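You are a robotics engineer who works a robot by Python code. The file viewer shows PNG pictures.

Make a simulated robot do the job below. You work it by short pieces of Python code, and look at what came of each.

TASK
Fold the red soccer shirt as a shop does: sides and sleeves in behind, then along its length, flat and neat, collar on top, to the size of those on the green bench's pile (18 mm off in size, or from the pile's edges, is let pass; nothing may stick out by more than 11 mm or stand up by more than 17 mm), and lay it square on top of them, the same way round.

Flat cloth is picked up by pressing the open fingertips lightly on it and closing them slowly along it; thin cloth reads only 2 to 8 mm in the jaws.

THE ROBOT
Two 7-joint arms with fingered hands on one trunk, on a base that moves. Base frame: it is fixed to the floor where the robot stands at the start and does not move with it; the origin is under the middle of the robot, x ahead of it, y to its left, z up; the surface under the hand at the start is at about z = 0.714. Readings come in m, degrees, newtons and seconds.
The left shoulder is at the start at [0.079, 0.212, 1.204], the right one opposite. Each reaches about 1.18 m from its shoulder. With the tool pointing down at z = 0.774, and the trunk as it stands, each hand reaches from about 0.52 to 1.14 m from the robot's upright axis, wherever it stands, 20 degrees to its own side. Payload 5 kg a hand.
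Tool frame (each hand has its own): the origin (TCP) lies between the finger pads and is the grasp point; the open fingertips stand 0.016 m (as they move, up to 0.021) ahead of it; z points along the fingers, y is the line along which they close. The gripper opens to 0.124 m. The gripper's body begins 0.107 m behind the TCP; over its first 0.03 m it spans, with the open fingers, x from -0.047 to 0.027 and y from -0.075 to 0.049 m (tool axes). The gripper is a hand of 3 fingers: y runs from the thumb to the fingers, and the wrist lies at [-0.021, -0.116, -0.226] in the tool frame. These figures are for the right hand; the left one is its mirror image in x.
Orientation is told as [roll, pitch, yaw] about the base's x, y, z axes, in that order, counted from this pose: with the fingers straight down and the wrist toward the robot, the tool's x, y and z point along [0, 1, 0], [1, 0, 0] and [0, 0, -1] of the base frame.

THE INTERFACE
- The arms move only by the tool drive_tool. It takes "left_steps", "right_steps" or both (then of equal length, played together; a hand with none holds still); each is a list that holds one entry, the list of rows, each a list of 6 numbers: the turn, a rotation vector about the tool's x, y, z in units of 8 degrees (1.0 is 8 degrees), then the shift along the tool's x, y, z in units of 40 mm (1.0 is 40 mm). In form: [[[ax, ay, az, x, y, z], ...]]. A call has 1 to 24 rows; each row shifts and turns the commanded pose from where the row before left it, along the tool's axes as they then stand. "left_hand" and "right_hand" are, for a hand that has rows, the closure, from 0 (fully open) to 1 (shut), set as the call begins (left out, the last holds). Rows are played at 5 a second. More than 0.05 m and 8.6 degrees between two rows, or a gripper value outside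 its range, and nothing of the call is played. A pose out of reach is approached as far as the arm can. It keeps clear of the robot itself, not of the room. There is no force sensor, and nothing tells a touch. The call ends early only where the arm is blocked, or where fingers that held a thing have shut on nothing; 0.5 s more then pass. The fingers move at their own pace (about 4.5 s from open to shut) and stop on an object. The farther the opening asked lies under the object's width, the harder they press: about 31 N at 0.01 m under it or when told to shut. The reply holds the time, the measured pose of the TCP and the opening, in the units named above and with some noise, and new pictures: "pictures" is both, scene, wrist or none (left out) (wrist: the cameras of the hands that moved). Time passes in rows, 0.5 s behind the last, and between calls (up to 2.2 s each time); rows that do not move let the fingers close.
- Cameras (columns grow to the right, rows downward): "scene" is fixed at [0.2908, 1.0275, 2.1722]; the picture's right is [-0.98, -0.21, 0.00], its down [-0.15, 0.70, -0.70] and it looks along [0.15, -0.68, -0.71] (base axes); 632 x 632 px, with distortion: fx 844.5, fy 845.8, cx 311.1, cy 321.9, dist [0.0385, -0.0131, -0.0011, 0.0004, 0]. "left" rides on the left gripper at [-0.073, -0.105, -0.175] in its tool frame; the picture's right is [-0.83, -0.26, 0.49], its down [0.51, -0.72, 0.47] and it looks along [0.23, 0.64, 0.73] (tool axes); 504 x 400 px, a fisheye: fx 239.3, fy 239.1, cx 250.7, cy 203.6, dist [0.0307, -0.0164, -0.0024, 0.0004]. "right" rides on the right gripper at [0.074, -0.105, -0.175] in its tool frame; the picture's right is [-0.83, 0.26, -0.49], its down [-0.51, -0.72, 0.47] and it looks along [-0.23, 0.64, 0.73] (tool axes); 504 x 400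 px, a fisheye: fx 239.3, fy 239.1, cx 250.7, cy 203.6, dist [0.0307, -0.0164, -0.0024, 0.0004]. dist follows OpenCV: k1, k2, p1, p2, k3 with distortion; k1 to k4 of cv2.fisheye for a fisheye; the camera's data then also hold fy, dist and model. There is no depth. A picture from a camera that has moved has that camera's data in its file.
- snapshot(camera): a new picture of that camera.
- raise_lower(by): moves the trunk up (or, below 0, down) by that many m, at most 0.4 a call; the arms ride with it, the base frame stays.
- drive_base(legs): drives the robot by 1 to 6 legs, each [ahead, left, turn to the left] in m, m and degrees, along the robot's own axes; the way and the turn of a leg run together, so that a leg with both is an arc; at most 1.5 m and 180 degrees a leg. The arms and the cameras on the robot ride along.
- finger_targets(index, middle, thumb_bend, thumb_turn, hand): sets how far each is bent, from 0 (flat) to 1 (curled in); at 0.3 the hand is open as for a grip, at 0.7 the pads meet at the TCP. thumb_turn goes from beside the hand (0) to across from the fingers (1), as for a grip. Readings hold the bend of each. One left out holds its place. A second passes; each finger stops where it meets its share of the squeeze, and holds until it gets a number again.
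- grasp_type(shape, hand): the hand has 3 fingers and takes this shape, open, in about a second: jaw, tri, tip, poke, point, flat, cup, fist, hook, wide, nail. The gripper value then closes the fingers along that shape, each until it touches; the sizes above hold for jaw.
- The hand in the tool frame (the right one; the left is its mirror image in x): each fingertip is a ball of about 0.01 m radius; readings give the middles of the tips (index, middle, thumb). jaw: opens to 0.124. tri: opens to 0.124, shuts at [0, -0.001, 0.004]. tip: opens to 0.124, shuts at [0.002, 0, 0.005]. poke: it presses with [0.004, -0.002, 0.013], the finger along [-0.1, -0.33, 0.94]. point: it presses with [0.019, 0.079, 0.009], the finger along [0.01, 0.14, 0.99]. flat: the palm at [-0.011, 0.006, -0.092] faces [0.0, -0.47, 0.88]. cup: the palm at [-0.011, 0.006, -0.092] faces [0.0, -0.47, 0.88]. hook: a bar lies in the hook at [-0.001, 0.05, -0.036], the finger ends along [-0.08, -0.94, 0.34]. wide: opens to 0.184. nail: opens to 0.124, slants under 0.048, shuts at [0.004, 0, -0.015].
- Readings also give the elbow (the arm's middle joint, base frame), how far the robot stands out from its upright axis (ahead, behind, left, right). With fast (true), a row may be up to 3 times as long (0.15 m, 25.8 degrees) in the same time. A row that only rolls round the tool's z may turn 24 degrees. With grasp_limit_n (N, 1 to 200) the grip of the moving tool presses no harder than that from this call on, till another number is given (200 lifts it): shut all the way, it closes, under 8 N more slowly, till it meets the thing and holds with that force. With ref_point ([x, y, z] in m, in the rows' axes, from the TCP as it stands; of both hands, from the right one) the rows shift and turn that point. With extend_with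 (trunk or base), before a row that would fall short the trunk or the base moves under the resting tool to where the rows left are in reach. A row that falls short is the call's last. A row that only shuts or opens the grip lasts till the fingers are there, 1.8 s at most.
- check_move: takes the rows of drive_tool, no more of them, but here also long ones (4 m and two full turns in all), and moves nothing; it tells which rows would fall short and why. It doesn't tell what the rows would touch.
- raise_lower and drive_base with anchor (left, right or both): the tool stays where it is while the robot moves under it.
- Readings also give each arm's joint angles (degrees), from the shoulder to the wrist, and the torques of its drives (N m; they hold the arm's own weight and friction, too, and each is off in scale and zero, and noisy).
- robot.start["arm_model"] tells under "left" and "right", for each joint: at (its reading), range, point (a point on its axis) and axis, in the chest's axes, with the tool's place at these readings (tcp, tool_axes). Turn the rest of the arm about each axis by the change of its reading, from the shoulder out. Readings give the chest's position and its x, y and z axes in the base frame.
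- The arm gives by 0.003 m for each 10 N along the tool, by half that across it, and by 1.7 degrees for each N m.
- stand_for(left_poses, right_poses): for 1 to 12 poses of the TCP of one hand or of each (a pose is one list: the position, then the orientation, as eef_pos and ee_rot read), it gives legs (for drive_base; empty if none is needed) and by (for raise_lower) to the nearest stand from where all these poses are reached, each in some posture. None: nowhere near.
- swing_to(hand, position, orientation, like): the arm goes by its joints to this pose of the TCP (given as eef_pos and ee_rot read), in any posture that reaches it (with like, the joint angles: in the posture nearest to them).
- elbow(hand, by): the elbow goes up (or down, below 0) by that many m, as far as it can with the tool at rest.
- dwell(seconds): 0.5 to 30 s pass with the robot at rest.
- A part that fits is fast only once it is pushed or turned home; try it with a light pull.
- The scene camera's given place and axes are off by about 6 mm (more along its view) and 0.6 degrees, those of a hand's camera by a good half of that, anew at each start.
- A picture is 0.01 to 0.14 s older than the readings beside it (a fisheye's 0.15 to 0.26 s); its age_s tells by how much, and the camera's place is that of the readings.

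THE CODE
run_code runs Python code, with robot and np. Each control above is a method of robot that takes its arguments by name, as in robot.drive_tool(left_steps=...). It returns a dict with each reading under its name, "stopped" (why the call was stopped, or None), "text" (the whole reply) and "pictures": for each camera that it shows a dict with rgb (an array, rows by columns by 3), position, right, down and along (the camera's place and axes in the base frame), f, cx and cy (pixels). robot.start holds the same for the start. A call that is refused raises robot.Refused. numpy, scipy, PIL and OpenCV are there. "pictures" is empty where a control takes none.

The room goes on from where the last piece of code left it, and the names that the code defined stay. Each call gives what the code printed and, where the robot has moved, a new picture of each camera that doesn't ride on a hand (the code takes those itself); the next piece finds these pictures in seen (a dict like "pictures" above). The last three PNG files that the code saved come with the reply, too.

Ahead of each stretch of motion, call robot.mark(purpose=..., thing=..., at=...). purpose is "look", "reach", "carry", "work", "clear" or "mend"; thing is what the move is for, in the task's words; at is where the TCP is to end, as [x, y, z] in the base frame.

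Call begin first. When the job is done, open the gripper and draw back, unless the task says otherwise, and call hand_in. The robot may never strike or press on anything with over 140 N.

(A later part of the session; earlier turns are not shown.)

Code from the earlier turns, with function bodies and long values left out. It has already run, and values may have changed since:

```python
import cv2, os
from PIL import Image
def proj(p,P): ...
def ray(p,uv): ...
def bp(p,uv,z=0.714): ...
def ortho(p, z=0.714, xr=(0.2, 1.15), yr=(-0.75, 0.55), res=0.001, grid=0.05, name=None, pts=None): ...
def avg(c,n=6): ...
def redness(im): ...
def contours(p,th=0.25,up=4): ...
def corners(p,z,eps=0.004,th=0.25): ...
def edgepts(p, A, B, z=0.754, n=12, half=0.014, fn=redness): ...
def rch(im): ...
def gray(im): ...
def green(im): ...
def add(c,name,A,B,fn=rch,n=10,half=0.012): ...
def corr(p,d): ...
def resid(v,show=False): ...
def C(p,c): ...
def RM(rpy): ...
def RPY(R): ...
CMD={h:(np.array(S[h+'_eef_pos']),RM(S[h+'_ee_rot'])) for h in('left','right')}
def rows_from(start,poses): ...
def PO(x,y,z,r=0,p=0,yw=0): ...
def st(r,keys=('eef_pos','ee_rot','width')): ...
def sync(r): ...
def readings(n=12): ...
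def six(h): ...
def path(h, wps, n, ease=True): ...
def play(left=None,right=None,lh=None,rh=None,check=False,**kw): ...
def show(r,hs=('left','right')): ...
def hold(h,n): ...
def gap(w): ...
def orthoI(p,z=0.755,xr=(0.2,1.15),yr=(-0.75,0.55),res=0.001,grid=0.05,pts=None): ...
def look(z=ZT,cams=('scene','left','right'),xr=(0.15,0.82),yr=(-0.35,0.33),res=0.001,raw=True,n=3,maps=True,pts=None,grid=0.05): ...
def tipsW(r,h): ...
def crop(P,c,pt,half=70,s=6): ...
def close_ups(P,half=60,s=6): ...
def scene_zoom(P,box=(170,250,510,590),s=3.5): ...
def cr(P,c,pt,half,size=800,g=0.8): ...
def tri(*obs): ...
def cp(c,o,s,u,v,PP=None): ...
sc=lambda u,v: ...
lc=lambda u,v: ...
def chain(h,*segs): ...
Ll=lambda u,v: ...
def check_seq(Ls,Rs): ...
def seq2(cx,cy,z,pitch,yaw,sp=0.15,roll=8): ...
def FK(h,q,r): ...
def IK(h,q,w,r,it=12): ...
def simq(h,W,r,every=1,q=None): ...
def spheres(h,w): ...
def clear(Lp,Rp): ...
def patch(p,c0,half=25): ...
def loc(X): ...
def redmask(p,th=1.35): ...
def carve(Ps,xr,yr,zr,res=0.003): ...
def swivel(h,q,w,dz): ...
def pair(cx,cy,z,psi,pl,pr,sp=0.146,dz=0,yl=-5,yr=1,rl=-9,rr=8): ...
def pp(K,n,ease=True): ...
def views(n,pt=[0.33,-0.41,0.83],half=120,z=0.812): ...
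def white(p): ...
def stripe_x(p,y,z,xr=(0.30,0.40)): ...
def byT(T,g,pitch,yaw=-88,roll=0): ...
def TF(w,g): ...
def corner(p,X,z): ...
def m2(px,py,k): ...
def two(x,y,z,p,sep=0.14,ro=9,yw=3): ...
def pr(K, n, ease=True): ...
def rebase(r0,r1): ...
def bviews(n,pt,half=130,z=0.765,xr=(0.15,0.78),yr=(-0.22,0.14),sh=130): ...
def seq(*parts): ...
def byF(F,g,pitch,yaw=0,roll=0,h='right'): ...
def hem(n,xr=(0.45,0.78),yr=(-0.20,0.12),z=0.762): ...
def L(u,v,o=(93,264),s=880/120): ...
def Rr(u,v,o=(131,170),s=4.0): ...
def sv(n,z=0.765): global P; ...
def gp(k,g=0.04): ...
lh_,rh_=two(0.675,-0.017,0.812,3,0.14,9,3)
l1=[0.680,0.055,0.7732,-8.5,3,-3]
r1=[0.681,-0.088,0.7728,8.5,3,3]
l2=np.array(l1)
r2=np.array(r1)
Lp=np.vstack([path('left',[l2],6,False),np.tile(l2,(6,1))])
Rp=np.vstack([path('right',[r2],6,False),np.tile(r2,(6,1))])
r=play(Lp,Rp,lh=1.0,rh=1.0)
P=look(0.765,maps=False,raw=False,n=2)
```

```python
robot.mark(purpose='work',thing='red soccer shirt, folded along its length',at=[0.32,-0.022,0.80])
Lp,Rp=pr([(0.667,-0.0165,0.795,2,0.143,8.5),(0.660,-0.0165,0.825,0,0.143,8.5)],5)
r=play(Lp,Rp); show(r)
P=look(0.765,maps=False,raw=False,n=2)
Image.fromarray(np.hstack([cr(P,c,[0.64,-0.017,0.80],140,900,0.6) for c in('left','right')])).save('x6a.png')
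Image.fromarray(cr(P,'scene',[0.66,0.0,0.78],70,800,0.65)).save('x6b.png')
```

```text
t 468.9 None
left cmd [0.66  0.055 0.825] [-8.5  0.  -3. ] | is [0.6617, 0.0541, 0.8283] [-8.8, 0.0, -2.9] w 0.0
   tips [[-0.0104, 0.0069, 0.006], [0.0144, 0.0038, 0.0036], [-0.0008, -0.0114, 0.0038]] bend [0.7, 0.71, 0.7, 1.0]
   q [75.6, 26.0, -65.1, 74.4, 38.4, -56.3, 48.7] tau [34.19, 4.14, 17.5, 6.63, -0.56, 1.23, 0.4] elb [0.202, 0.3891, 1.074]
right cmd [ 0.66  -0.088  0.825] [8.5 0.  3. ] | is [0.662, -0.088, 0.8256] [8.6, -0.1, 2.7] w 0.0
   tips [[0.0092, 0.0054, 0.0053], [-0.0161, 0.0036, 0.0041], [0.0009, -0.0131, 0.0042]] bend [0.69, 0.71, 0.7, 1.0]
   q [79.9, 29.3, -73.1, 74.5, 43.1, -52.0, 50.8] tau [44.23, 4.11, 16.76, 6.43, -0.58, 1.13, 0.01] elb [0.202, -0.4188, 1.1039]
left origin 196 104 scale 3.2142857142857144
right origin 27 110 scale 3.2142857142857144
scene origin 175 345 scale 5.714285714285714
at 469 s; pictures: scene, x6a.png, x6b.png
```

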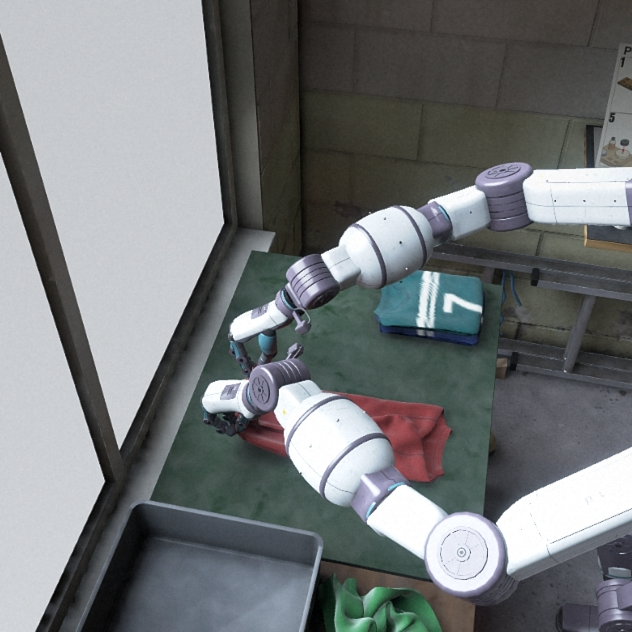

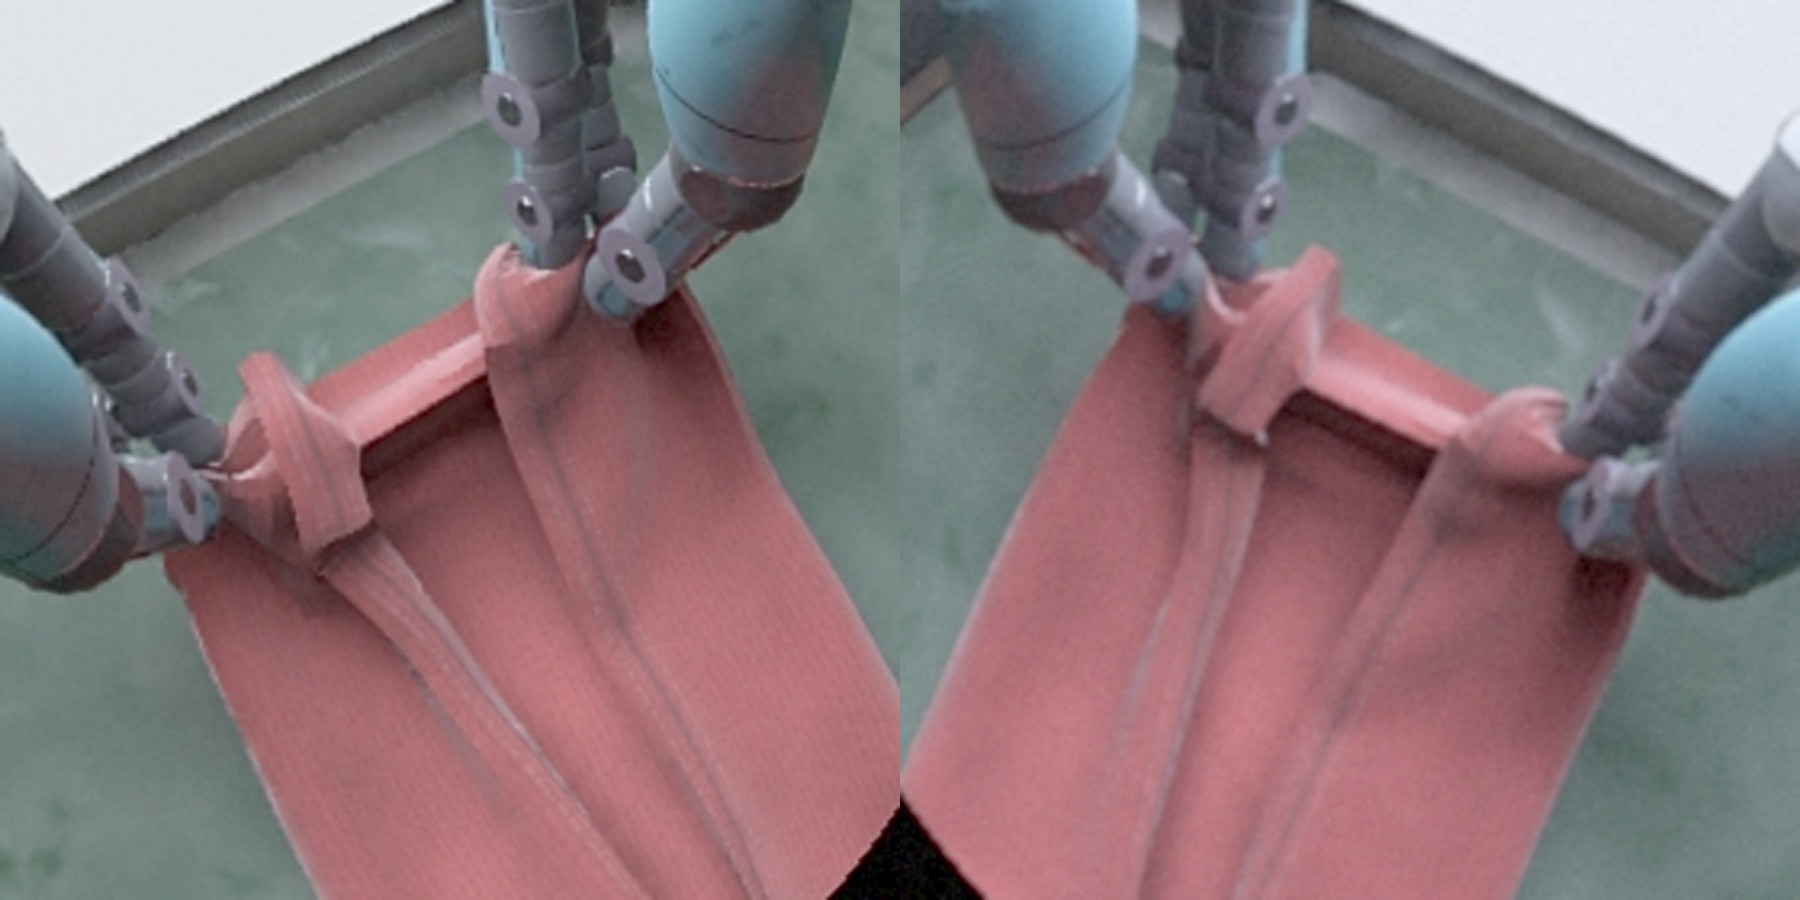

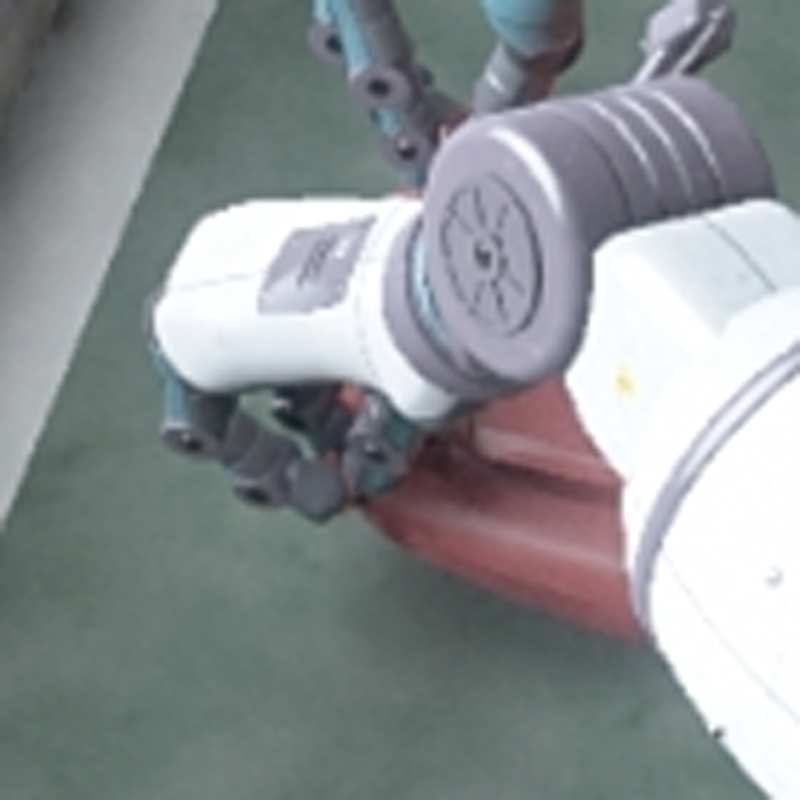

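```python
K=[(0.633,-0.017,0.875,-3,0.143,8.5),(0.570,-0.018,0.950,-10,0.143,8.5),(0.495,-0.020,0.945,-17,0.143,8.5),(0.42,-0.0215,0.908,-24,0.143,8.5),(0.368,-0.023,0.858,-29,0.143,8.5),(0.345,-0.0235,0.828,-32,0.143,8.5)]
Lp,Rp=pr(K,22); print(min(clear(Lp,Rp))); play(Lp,Rp,check=True); simq('left',Lp,r,7); simq('right',Rp,r,7)
```

```text
0.016
left_steps max step 0.026 2.4
right_steps max step 0.026 2.4
['every row is in reach']
left [ 0.655  0.055  0.835 -8.5   -0.505 -3.   ] q [ 75.  27. -65.  77.  38. -57.  50.] e 0.0 elb [0.2  0.4  1.07] wr [0.54 0.12 1.05]
left [ 0.582  0.054  0.947 -8.5   -8.732 -3.   ] q [ 75.  36. -63. 101.  30. -66.  60.] e 0.0 elb [0.17 0.46 1.09] wr [0.44 0.12 1.15]
left [  0.425   0.05    0.911  -8.5   -23.536  -3.   ] q [ 58.  45. -66. 125.  -2. -68.  77.] e 0.0 elb [0.06 0.52 1.03] wr [0.23 0.11 1.07]
left [  0.345   0.048   0.828  -8.5   -32.     -3.   ] q [ 44.  46. -70. 126. -31. -64.  88.] e 0.0 elb [-0.02  0.53  0.99] wr [0.13 0.11 0.95]
right [ 0.655 -0.088  0.835  8.5   -0.505  3.   ] q [ 80.  30. -73.  77.  42. -53.  52.] e 0.0 elb [ 0.2  -0.43  1.11] wr [ 0.54 -0.15  1.05]
right [ 0.582 -0.089  0.947  8.5   -8.732  3.   ] q [ 80.  40. -70. 101.  34. -61.  63.] e 0.0 elb [ 0.16 -0.5   1.13] wr [ 0.44 -0.15  1.15]
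right [  0.425  -0.093   0.911   8.5   -23.536   3.   ] q [ 63.  51. -72. 126.  -1. -64.  82.] e 0.0 elb [ 0.05 -0.56  1.08] wr [ 0.23 -0.16  1.07]
right [  0.345  -0.095   0.828   8.5   -32.      3.   ] q [ 48.  52. -75. 127. -31. -62.  94.] e 0.0 elb [-0.02 -0.57  1.03] wr [ 0.13 -0.16  0.95]
at 469 s; pictures: scene
```

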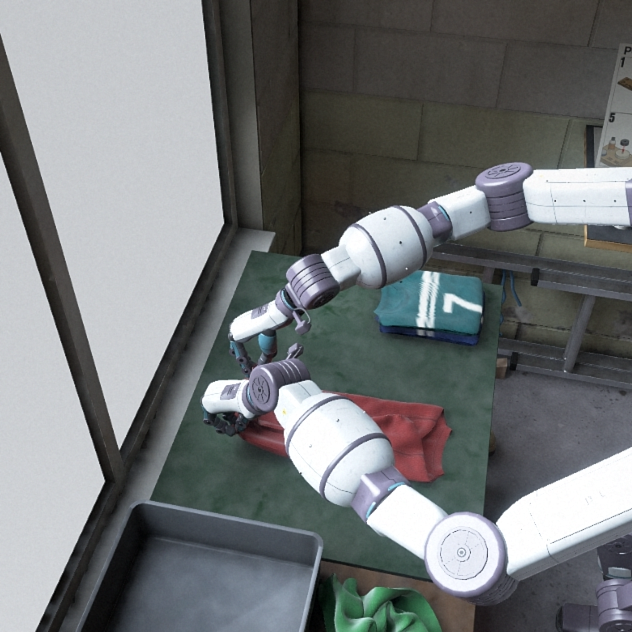

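```python
K=[(0.633,-0.017,0.875,-3,0.143,8.5),(0.570,-0.018,0.950,-9,0.143,8.5),(0.495,-0.020,0.945,-15,0.143,8.5),(0.42,-0.0215,0.908,-20,0.143,8.5),(0.368,-0.023,0.858,-24,0.143,8.5),(0.345,-0.0235,0.828,-26,0.143,8.5)]
Lp,Rp=pr(K,22)
r=play(Lp,Rp); show(r)
def sv2(n,pt=(0.35,-0.02,0.78),z=0.77,half=150,xr=(0.2,0.56),yr=(-0.16,0.12),sh=85):
    global P
    P=look(z,maps=False,raw=False,n=3)
    Image.fromarray(np.hstack([cr(P,c,pt,half,900,0.6) for c in('left','right')])).save(f'y{n}a.png')
    Image.fromarray(cr(P,'scene',pt,sh,1020,0.65)).save(f'y{n}b.png')
    Image.fromarray((255*(np.hstack([orthoI(P[c],z,xr,yr,0.00045,0.02) for c in ('scene','left','right')])/255.)**0.7).astype(np.uint8)).save(f'y{n}c.png')
sv2(1)
```

```text
t 473.8 None
left cmd [0.345 0.048 0.828] [ -8.5 -26.   -3. ] | is [0.3467, 0.047, 0.8304] [-8.4, -26.2, -3.0] w 0.0
   tips [[-0.0101, 0.0057, 0.0062], [0.0144, 0.0038, 0.0036], [-0.0014, -0.01, 0.0039]] bend [0.69, 0.71, 0.7, 1.0]
   q [46.5, 45.5, -70.3, 126.8, -20.7, -66.2, 84.7] tau [15.7, 13.77, 12.37, 9.43, -1.3, 0.29, 0.59] elb [-0.0009, 0.5278, 0.9969]
right cmd [ 0.345 -0.095  0.828] [  8.5 -26.    3. ] | is [0.3462, -0.0944, 0.8295] [8.8, -25.8, 2.7] w 0.0
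   tips [[0.0092, 0.0054, 0.0053], [-0.0164, 0.0031, 0.0042], [0.0009, -0.0131, 0.0042]] bend [0.69, 0.71, 0.7, 1.0]
   q [51.4, 52.1, -75.5, 127.6, -19.7, -62.8, 90.7] tau [21.26, 12.94, 13.17, 11.19, -1.55, 0.46, 0.07] elb [-0.0039, -0.5692, 1.0438]
left origin 181 101 scale 3.0
right origin 15 105 scale 3.0
scene origin 310 348 scale 6.0
at 474 s; pictures: scene, y1a.png, y1b.png, y1c.png
```

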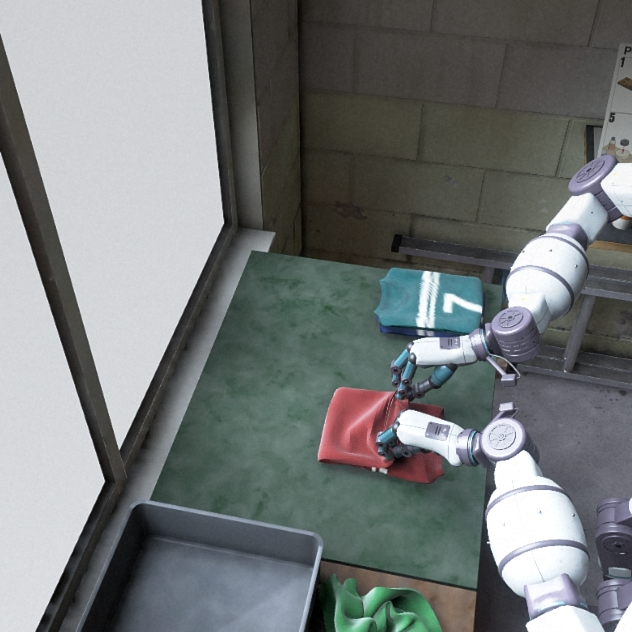

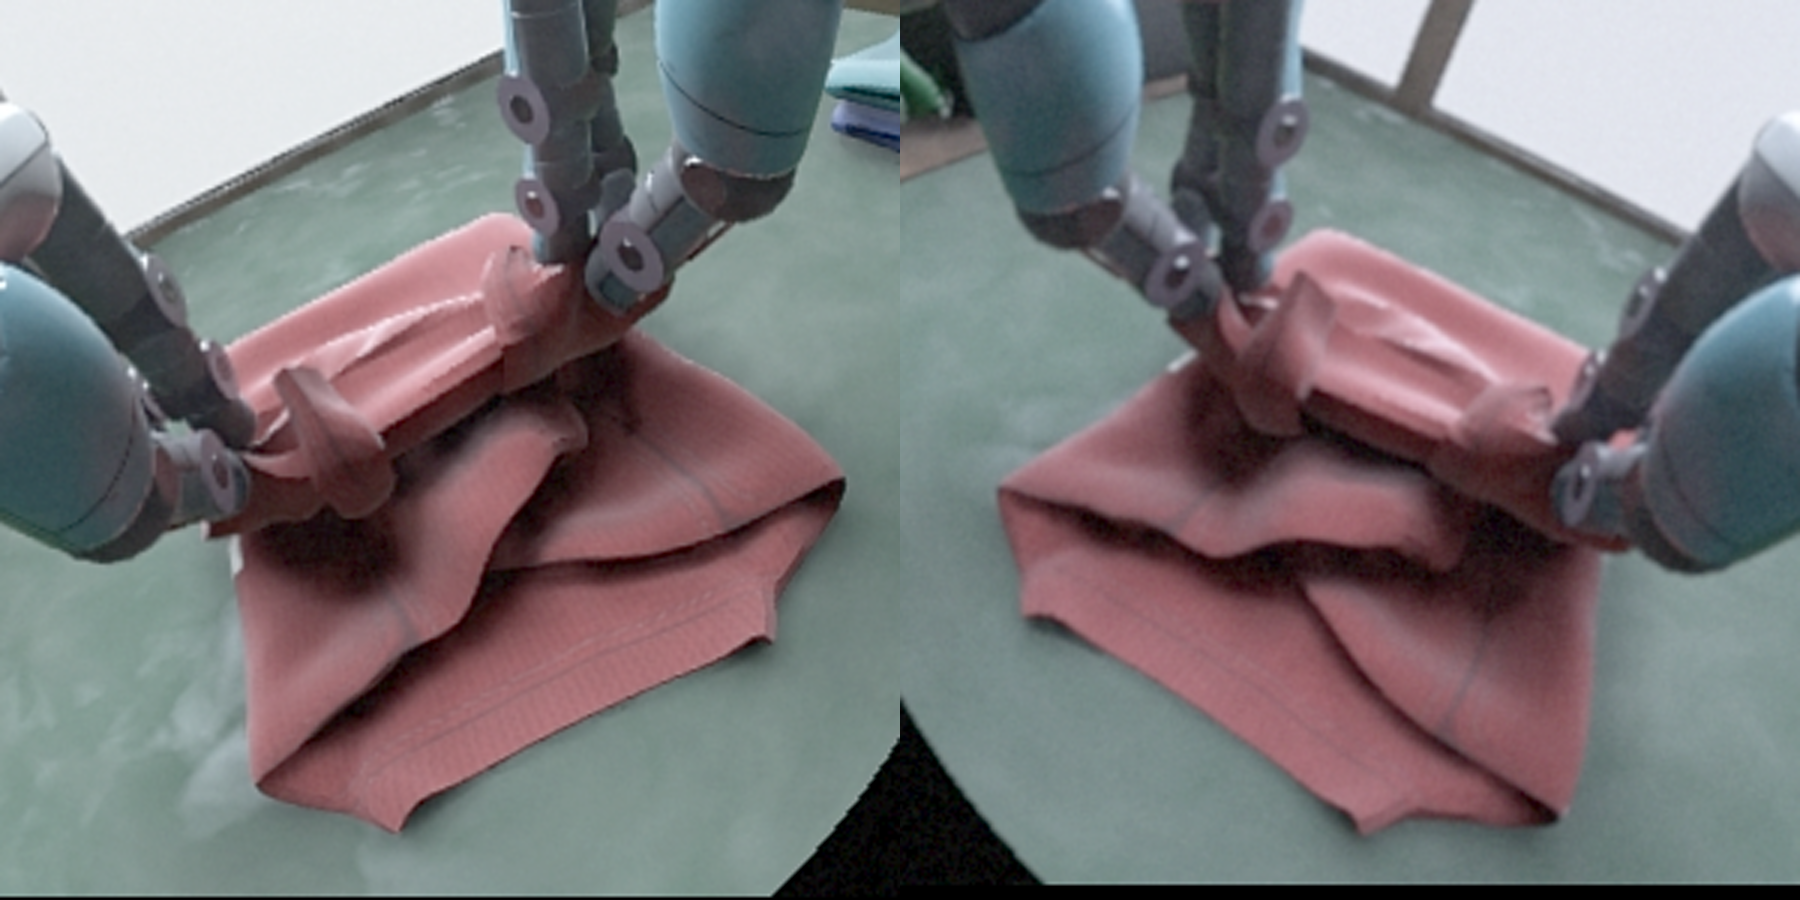

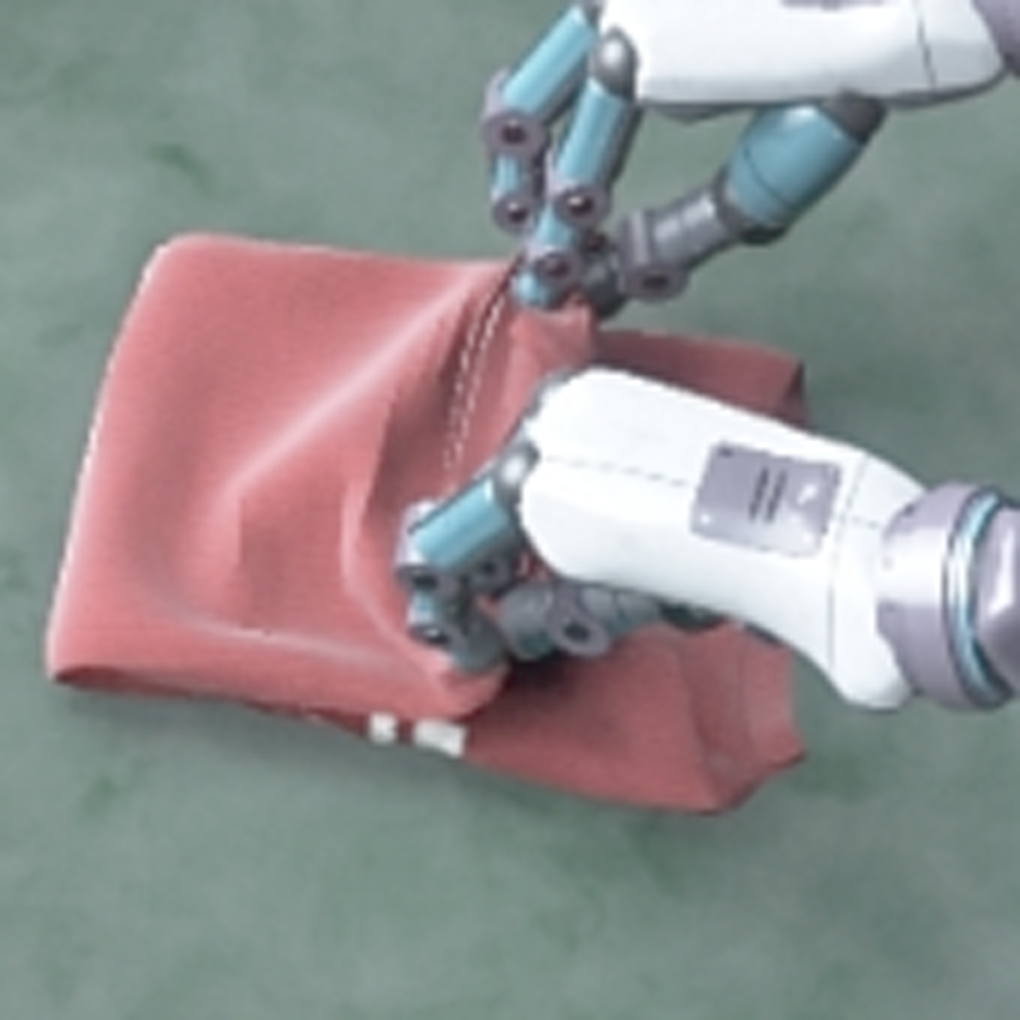

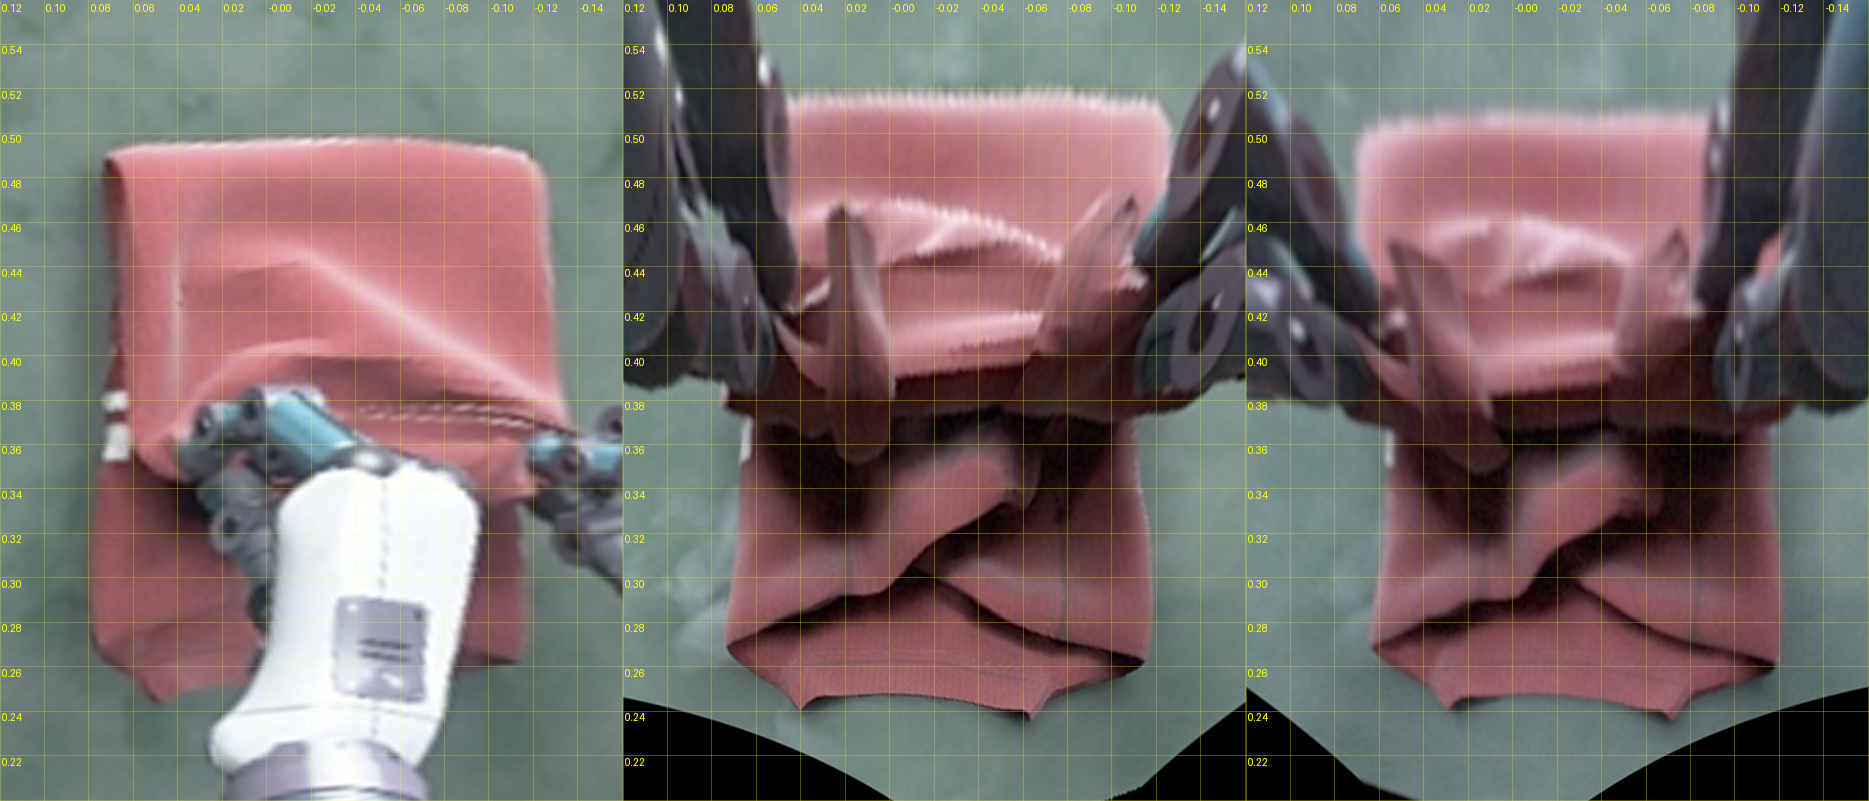

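```python
A=pr([(0.332,-0.0235,0.818,-33,0.143,8.5),(0.323,-0.0235,0.811,-38,0.143,8.5)],5)
sv_=dict(CMD); CMD['left']=PO(*A[0][-1]); CMD['right']=PO(*A[1][-1])
ks=np.arange(1,24); G=0.044
Fx=np.interp(ks,[0,4,8,13,19,23],[0.3335,0.332,0.329,0.318,0.277,0.275]); Fz=np.interp(ks,[0,4,8,13,19,23],[0.8125,0.8125,0.815,0.802,0.798,0.825])
pit=np.interp(ks,[0,5,8,13,19,23],[-38,-38,-28,-6,0,0])
def pairF(Fx,Fz,pit,gs,yc=-0.0235,sep=0.143,ro=8.5,dzl=0.0):
    L=[];R=[]
    for x,z,p,g in zip(Fx,Fz,pit,gs):
        a=np.radians(p); dy=g/2+0.0095
        X=x-(dy*np.cos(a)-0.005*np.sin(a)); Z=z-(-dy*np.sin(a)-0.0055*np.cos(a))
        l,rr=two(X,yc,Z,p,sep,ro); l[2]+=dzl; L.append(l); R.append(rr)
    return np.array(L),np.array(R)
gs=[gp(k,G) for k in ks]
B=pairF(Fx,Fz,pit,gs)
for i in (0,3,5,7,9,12,15,18,22): print(ks[i],B[1][i].round(4),TF(B[1][i],gs[i]))
print(min(clear(*B))); CMD.update(sv_)
check_seq(list(A[0])+list(B[0][::2]),list(A[1])+list(B[1][::2]))
q=simq('right',A[1],r,4); simq('right',B[1],r,6,q); q=simq('left',A[0],r,4); simq('left',B[0],r,6,q)
print(robot.start['arm_model']['right']['range'])
```

```text
1 [  0.3226  -0.095    0.811    8.5    -38.       3.    ] (array([ 0.3167, -0.0947,  0.8014]), array([ 0.3328, -0.0907,  0.8135]))
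4 [  0.3214  -0.095    0.811    8.5    -38.       3.    ] (array([ 0.3156, -0.0947,  0.8014]), array([ 0.3317, -0.0907,  0.8135]))
6 [  0.3165  -0.095    0.8106   8.5    -34.6667   3.    ] (array([ 0.3068, -0.0949,  0.799 ]), array([ 0.3303, -0.0906,  0.8147]))
8 [  0.3099  -0.095    0.811    8.5    -28.       3.    ] (array([ 0.2942, -0.0952,  0.7981]), array([ 0.3288, -0.0903,  0.816 ]))
10 [  0.3    -0.095   0.807   8.5   -19.2     3.   ] (array([ 0.2773, -0.0956,  0.7949]), array([ 0.3245, -0.09  ,  0.8108]))
13 [ 0.2861 -0.095   0.8042  8.5    -6.      3.    ] (array([ 0.2543, -0.0961,  0.7968]), array([ 0.318 , -0.0896,  0.803 ]))
16 [ 0.2658 -0.095   0.8038  8.5    -3.      3.    ] (array([ 0.2335, -0.0961,  0.7982]), array([ 0.2975, -0.0896,  0.801 ]))
19 [ 0.2455 -0.095   0.8035  8.5     0.      3.    ] (array([ 0.213 , -0.0961,  0.7995]), array([ 0.2771, -0.0896,  0.799 ]))
23 [ 0.2435 -0.095   0.8305  8.5     0.      3.    ] (array([ 0.211 , -0.0961,  0.8265]), array([ 0.2751, -0.0896,  0.826 ]))
0.015
['every row is in reach']
right [  0.342  -0.095   0.825   8.5   -27.773   3.   ] q [ 50.  52. -76. 127. -24. -62.  92.] e 0.0 elb [-0.01 -0.57  1.04] wr [ 0.14 -0.16  0.97]
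right [  0.323  -0.095   0.811   8.5   -38.      3.   ] q [ 43.  52. -77. 125. -45. -62. 101.] e 0.0 elb [-0.04 -0.57  1.02] wr [ 0.1  -0.16  0.91]
right [  0.323  -0.095   0.811   8.5   -38.      3.   ] q [ 43.  52. -76. 125. -45. -61. 100.] e 0.0 elb [-0.05 -0.57  1.02] wr [ 0.1  -0.16  0.91]
right [  0.313  -0.095   0.811   8.5   -31.333   3.   ] q [ 45.  52. -76. 128. -34. -63.  96.] e 0.0 elb [-0.04 -0.57  1.03] wr [ 0.1  -0.16  0.94]
right [ 0.286 -0.095  0.804  8.5   -6.     3.   ] q [ 54.  53. -76. 131.   5. -69.  83.] e 0.0 elb [ 0.01 -0.57  1.06] wr [ 0.15 -0.16  1.01]
right [ 0.246 -0.095  0.804  8.5    0.     3.   ] q [ 54.  54. -76. 134.  11. -72.  82.] e 0.0 elb [ 0.   -0.58  1.06] wr [ 0.13 -0.16  1.02]
right [ 0.244 -0.095  0.83   8.5    0.     3.   ] q [ 56.  54. -75. 136.  13. -75.  82.] e 0.0 elb [ 0.01 -0.58  1.07] wr [ 0.13 -0.16  1.05]
left [  0.342   0.048   0.825  -8.5   -27.773  -3.   ] q [ 45.  46. -71. 127. -24. -65.  86.] e 0.0 elb [-0.01  0.53  0.99] wr [0.14 0.11 0.97]
left [  0.323   0.048   0.811  -8.5   -38.     -3.   ] q [ 39.  46. -72. 124. -44. -63.  94.] e 0.0 elb [-0.04  0.53  0.98] wr [0.1  0.11 0.91]
left [  0.323   0.048   0.811  -8.5   -38.     -3.   ] q [ 38.  45. -71. 124. -44. -63.  94.] e 0.0 elb [-0.05  0.53  0.97] wr [0.1  0.11 0.91]
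left [  0.313   0.048   0.811  -8.5   -31.333  -3.   ] q [ 40.  46. -71. 127. -34. -65.  89.] e 0.0 elb [-0.04  0.53  0.98] wr [0.1  0.11 0.94]
left [ 0.286  0.048  0.804 -8.5   -6.    -3.   ] q [ 48.  46. -69. 130.   3. -74.  78.] e 0.0 elb [0.01 0.53 1.  ] wr [0.15 0.11 1.01]
left [ 0.246  0.048  0.804 -8.5    0.    -3.   ] q [ 48.  46. -69. 133.   8. -78.  78.] e 0.0 elb [0.01 0.53 1.01] wr [0.13 0.11 1.02]
left [ 0.244  0.048  0.83  -8.5    0.    -3.   ] q [ 49.  46. -68. 135.  11. -81.  78.] e 0.0 elb [0.01 0.53 1.01] wr [0.13 0.11 1.05]
[[-66.0, 170.0], [-23.0, 147.0], [-147.0, 147.0], [2.0, 144.0], [-164.0, 164.0], [-115.0, 115.0], [-172.0, 172.0]]
at 474 s; pictures: scene
```

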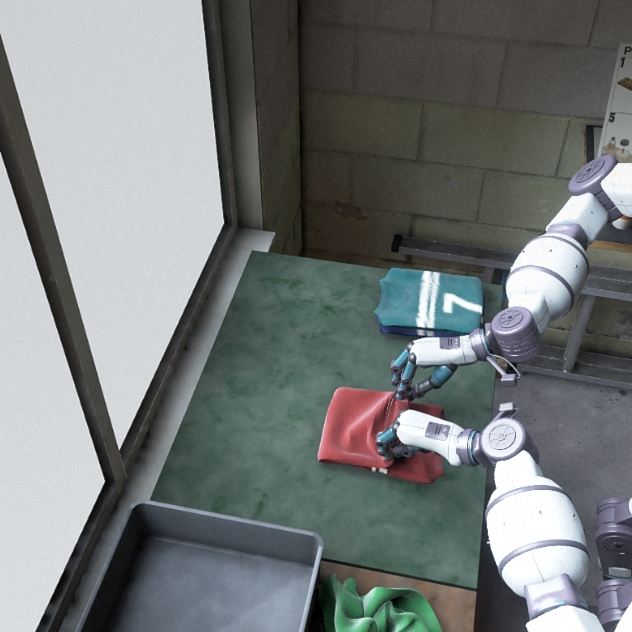

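```python
r=play(*A); print([r[h+'_fingertips'][2] for h in('left','right')])
PA={c:C(avg(c,1),c) for c in('scene',)}
r=play(B[0][:13],B[1][:13],lh=gap(G),rh=gap(G)); show(r); sv2(2,pt=(0.33,-0.02,0.78))
```

```text
[[-0.0014, -0.01, 0.0039], [0.0009, -0.0131, 0.0042]]
t 479.3 None
left cmd [0.2861 0.048  0.8042] [-8.5 -6.  -3. ] | is [0.2874, 0.0467, 0.8066] [-8.7, -6.0, -2.9] w 0.0445
   tips [[-0.0091, 0.0319, 0.0053], [0.0162, 0.0318, 0.0057], [-0.0006, -0.0325, 0.0041]] bend [0.56, 0.56, 0.55, 1.0]
   q [49.3, 45.8, -69.8, 129.9, 3.5, -74.2, 78.8] tau [15.87, 12.58, 13.4, 8.87, -1.0, 0.72, 0.31] elb [0.014, 0.5299, 1.0078]
right cmd [ 0.2861 -0.095   0.8042] [ 8.5 -6.   3. ] | is [0.2872, -0.095, 0.8054] [8.6, -6.0, 2.6] w 0.0454
   tips [[0.0097, 0.0316, 0.0054], [-0.016, 0.0322, 0.0054], [-0.0003, -0.0333, 0.0024]] bend [0.56, 0.56, 0.55, 1.0]
   q [54.9, 52.8, -75.8, 130.8, 5.2, -68.9, 83.3] tau [21.21, 13.42, 12.81, 11.35, -1.26, 0.84, 0.12] elb [0.009, -0.5729, 1.058]
left origin 154 52 scale 3.0
right origin 41 54 scale 3.0
scene origin 320 350 scale 6.0
at 479 s; pictures: scene, y2a.png, y2b.png, y2c.png
```

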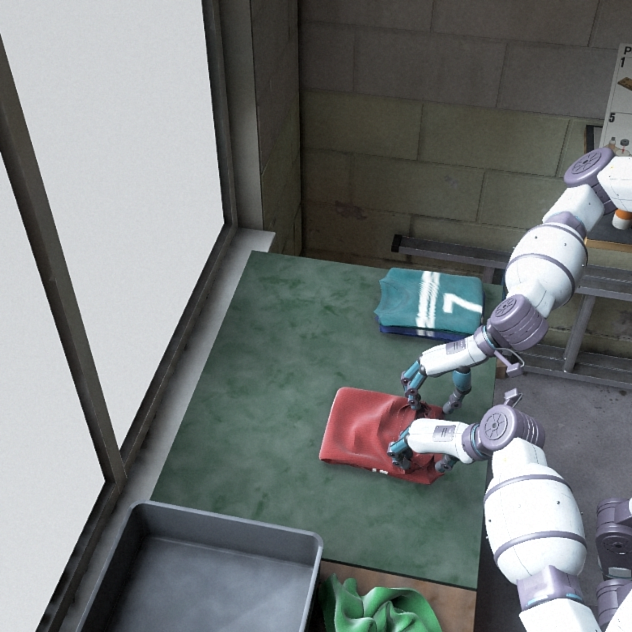

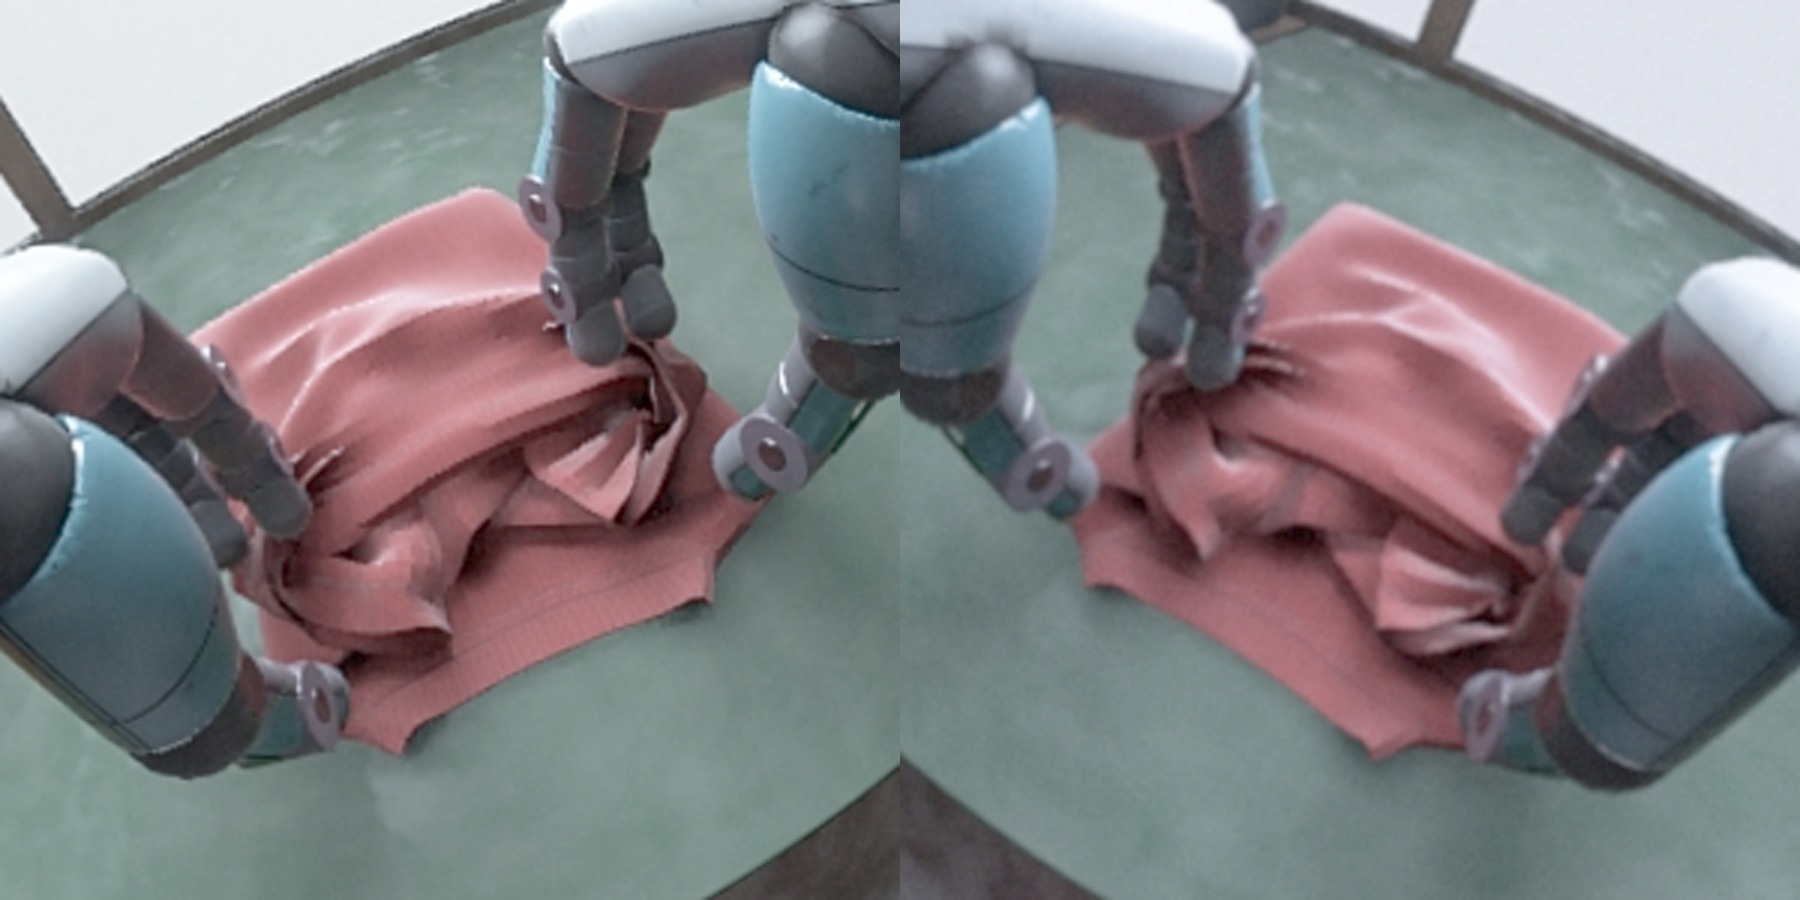

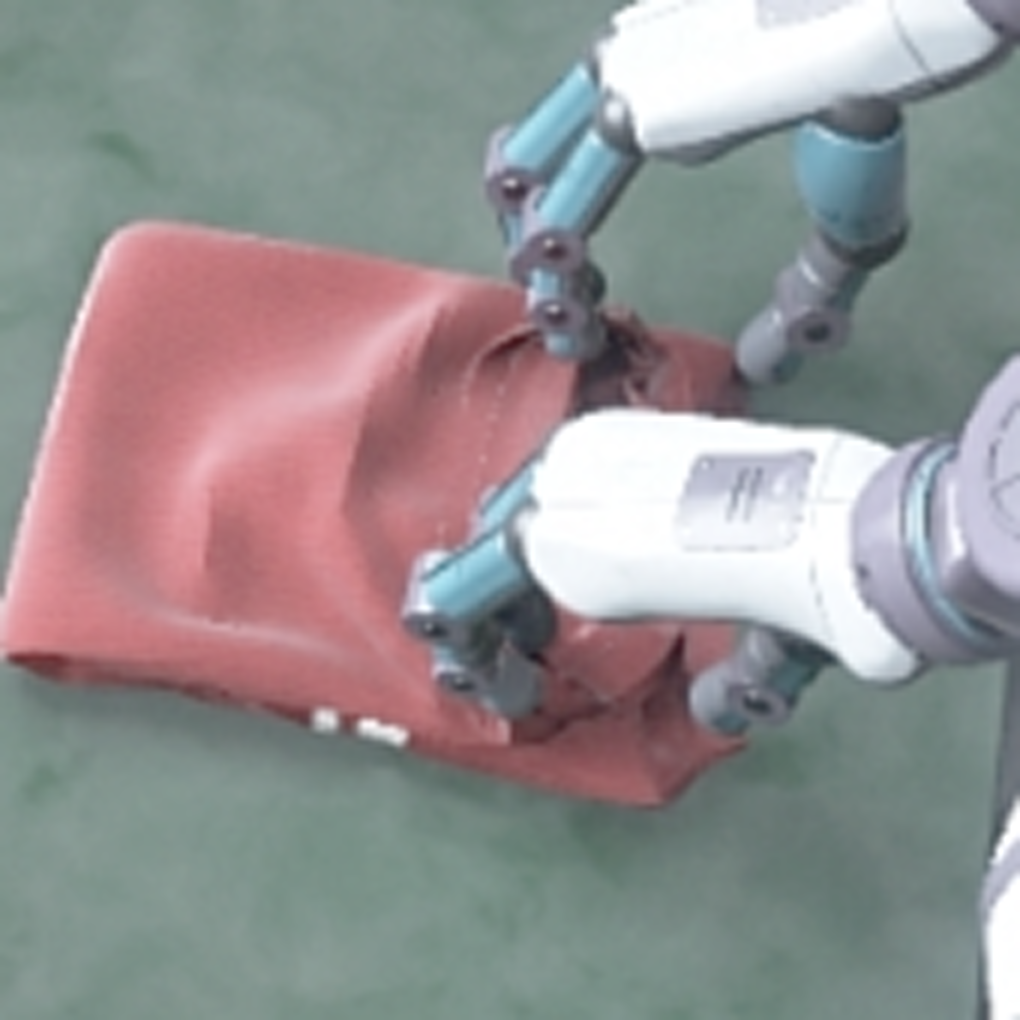

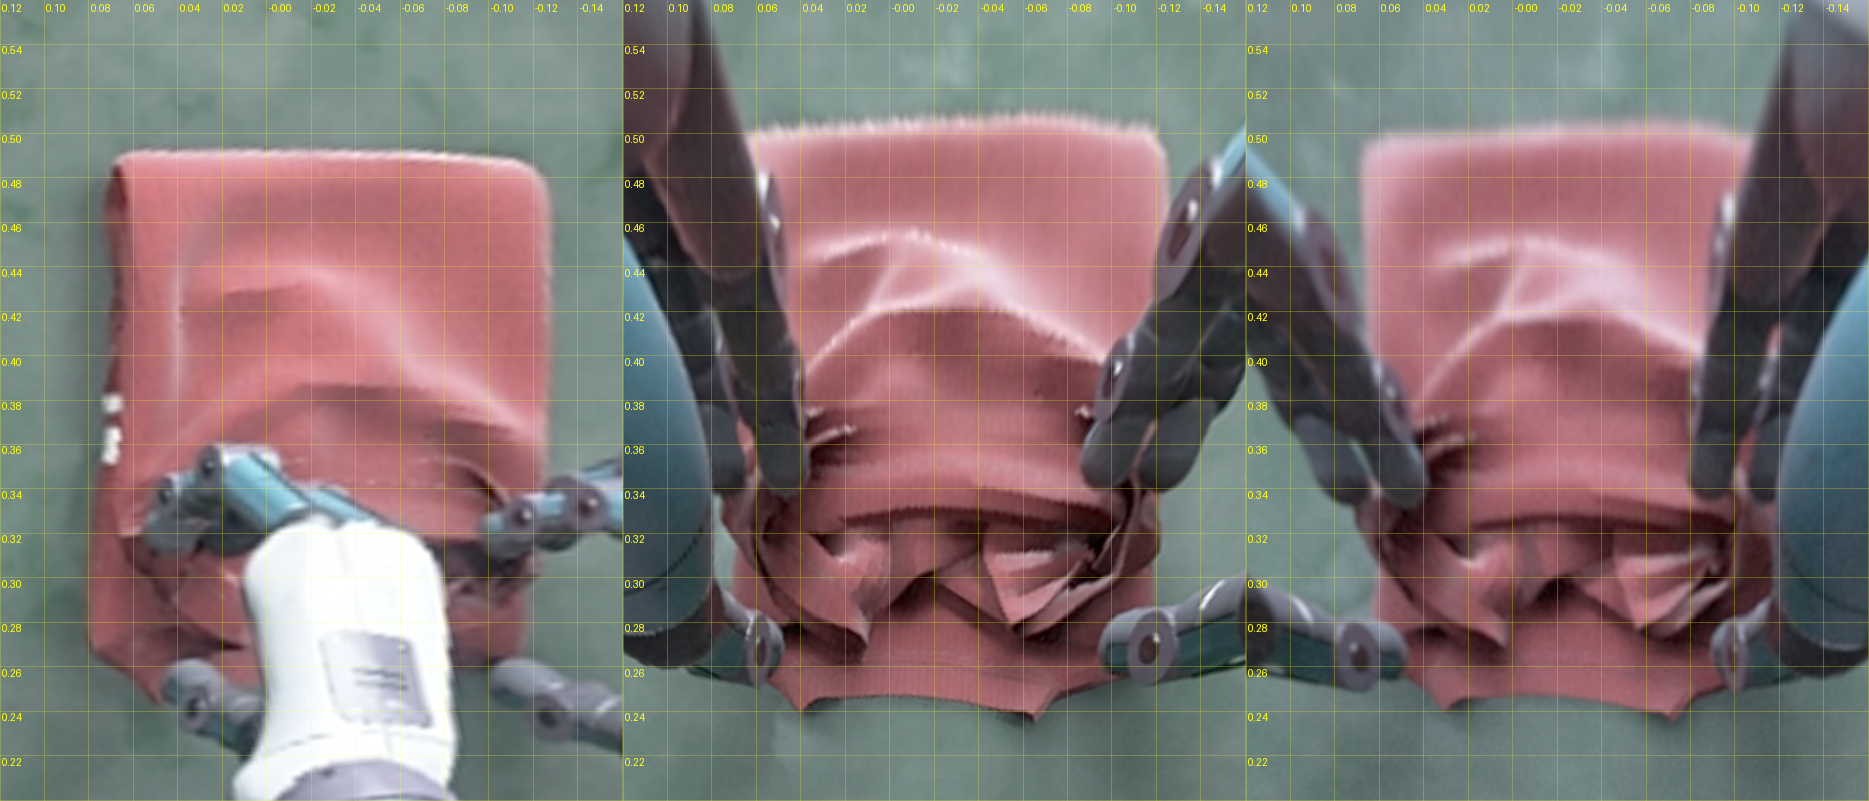

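```python
P=look(0.77,maps=False,raw=False,n=6)
Image.fromarray(np.vstack([np.hstack([cr(P,c,pt,50,800,0.5) for pt in([0.315,0.04,0.785],[0.315,-0.085,0.785])]) for c in('left','right')])).save('w52.png')
Image.fromarray(cr(P,'scene',[0.33,-0.03,0.79],50,1000,0.6)).save('w53.png')
for h in('left','right'): print(tipsW(r,h).round(4).tolist(), P[h]['position'])
```

```text
left origin 208 185 scale 8.0
left origin 312 130 scale 8.0
right origin 87 135 scale 8.0
right origin 193 189 scale 8.0
scene origin 356 378 scale 10.0
[[0.319, 0.0353, 0.8061], [0.3206, 0.0602, 0.8019], [0.2555, 0.0471, 0.7993]] [0.1604 0.01   0.978 ]
[[0.3185, -0.0832, 0.8048], [0.3207, -0.1085, 0.8011], [0.2544, -0.0964, 0.7995]] [ 0.1639 -0.0564  0.9767]
at 479 s; pictures: w52.png, w53.png
```

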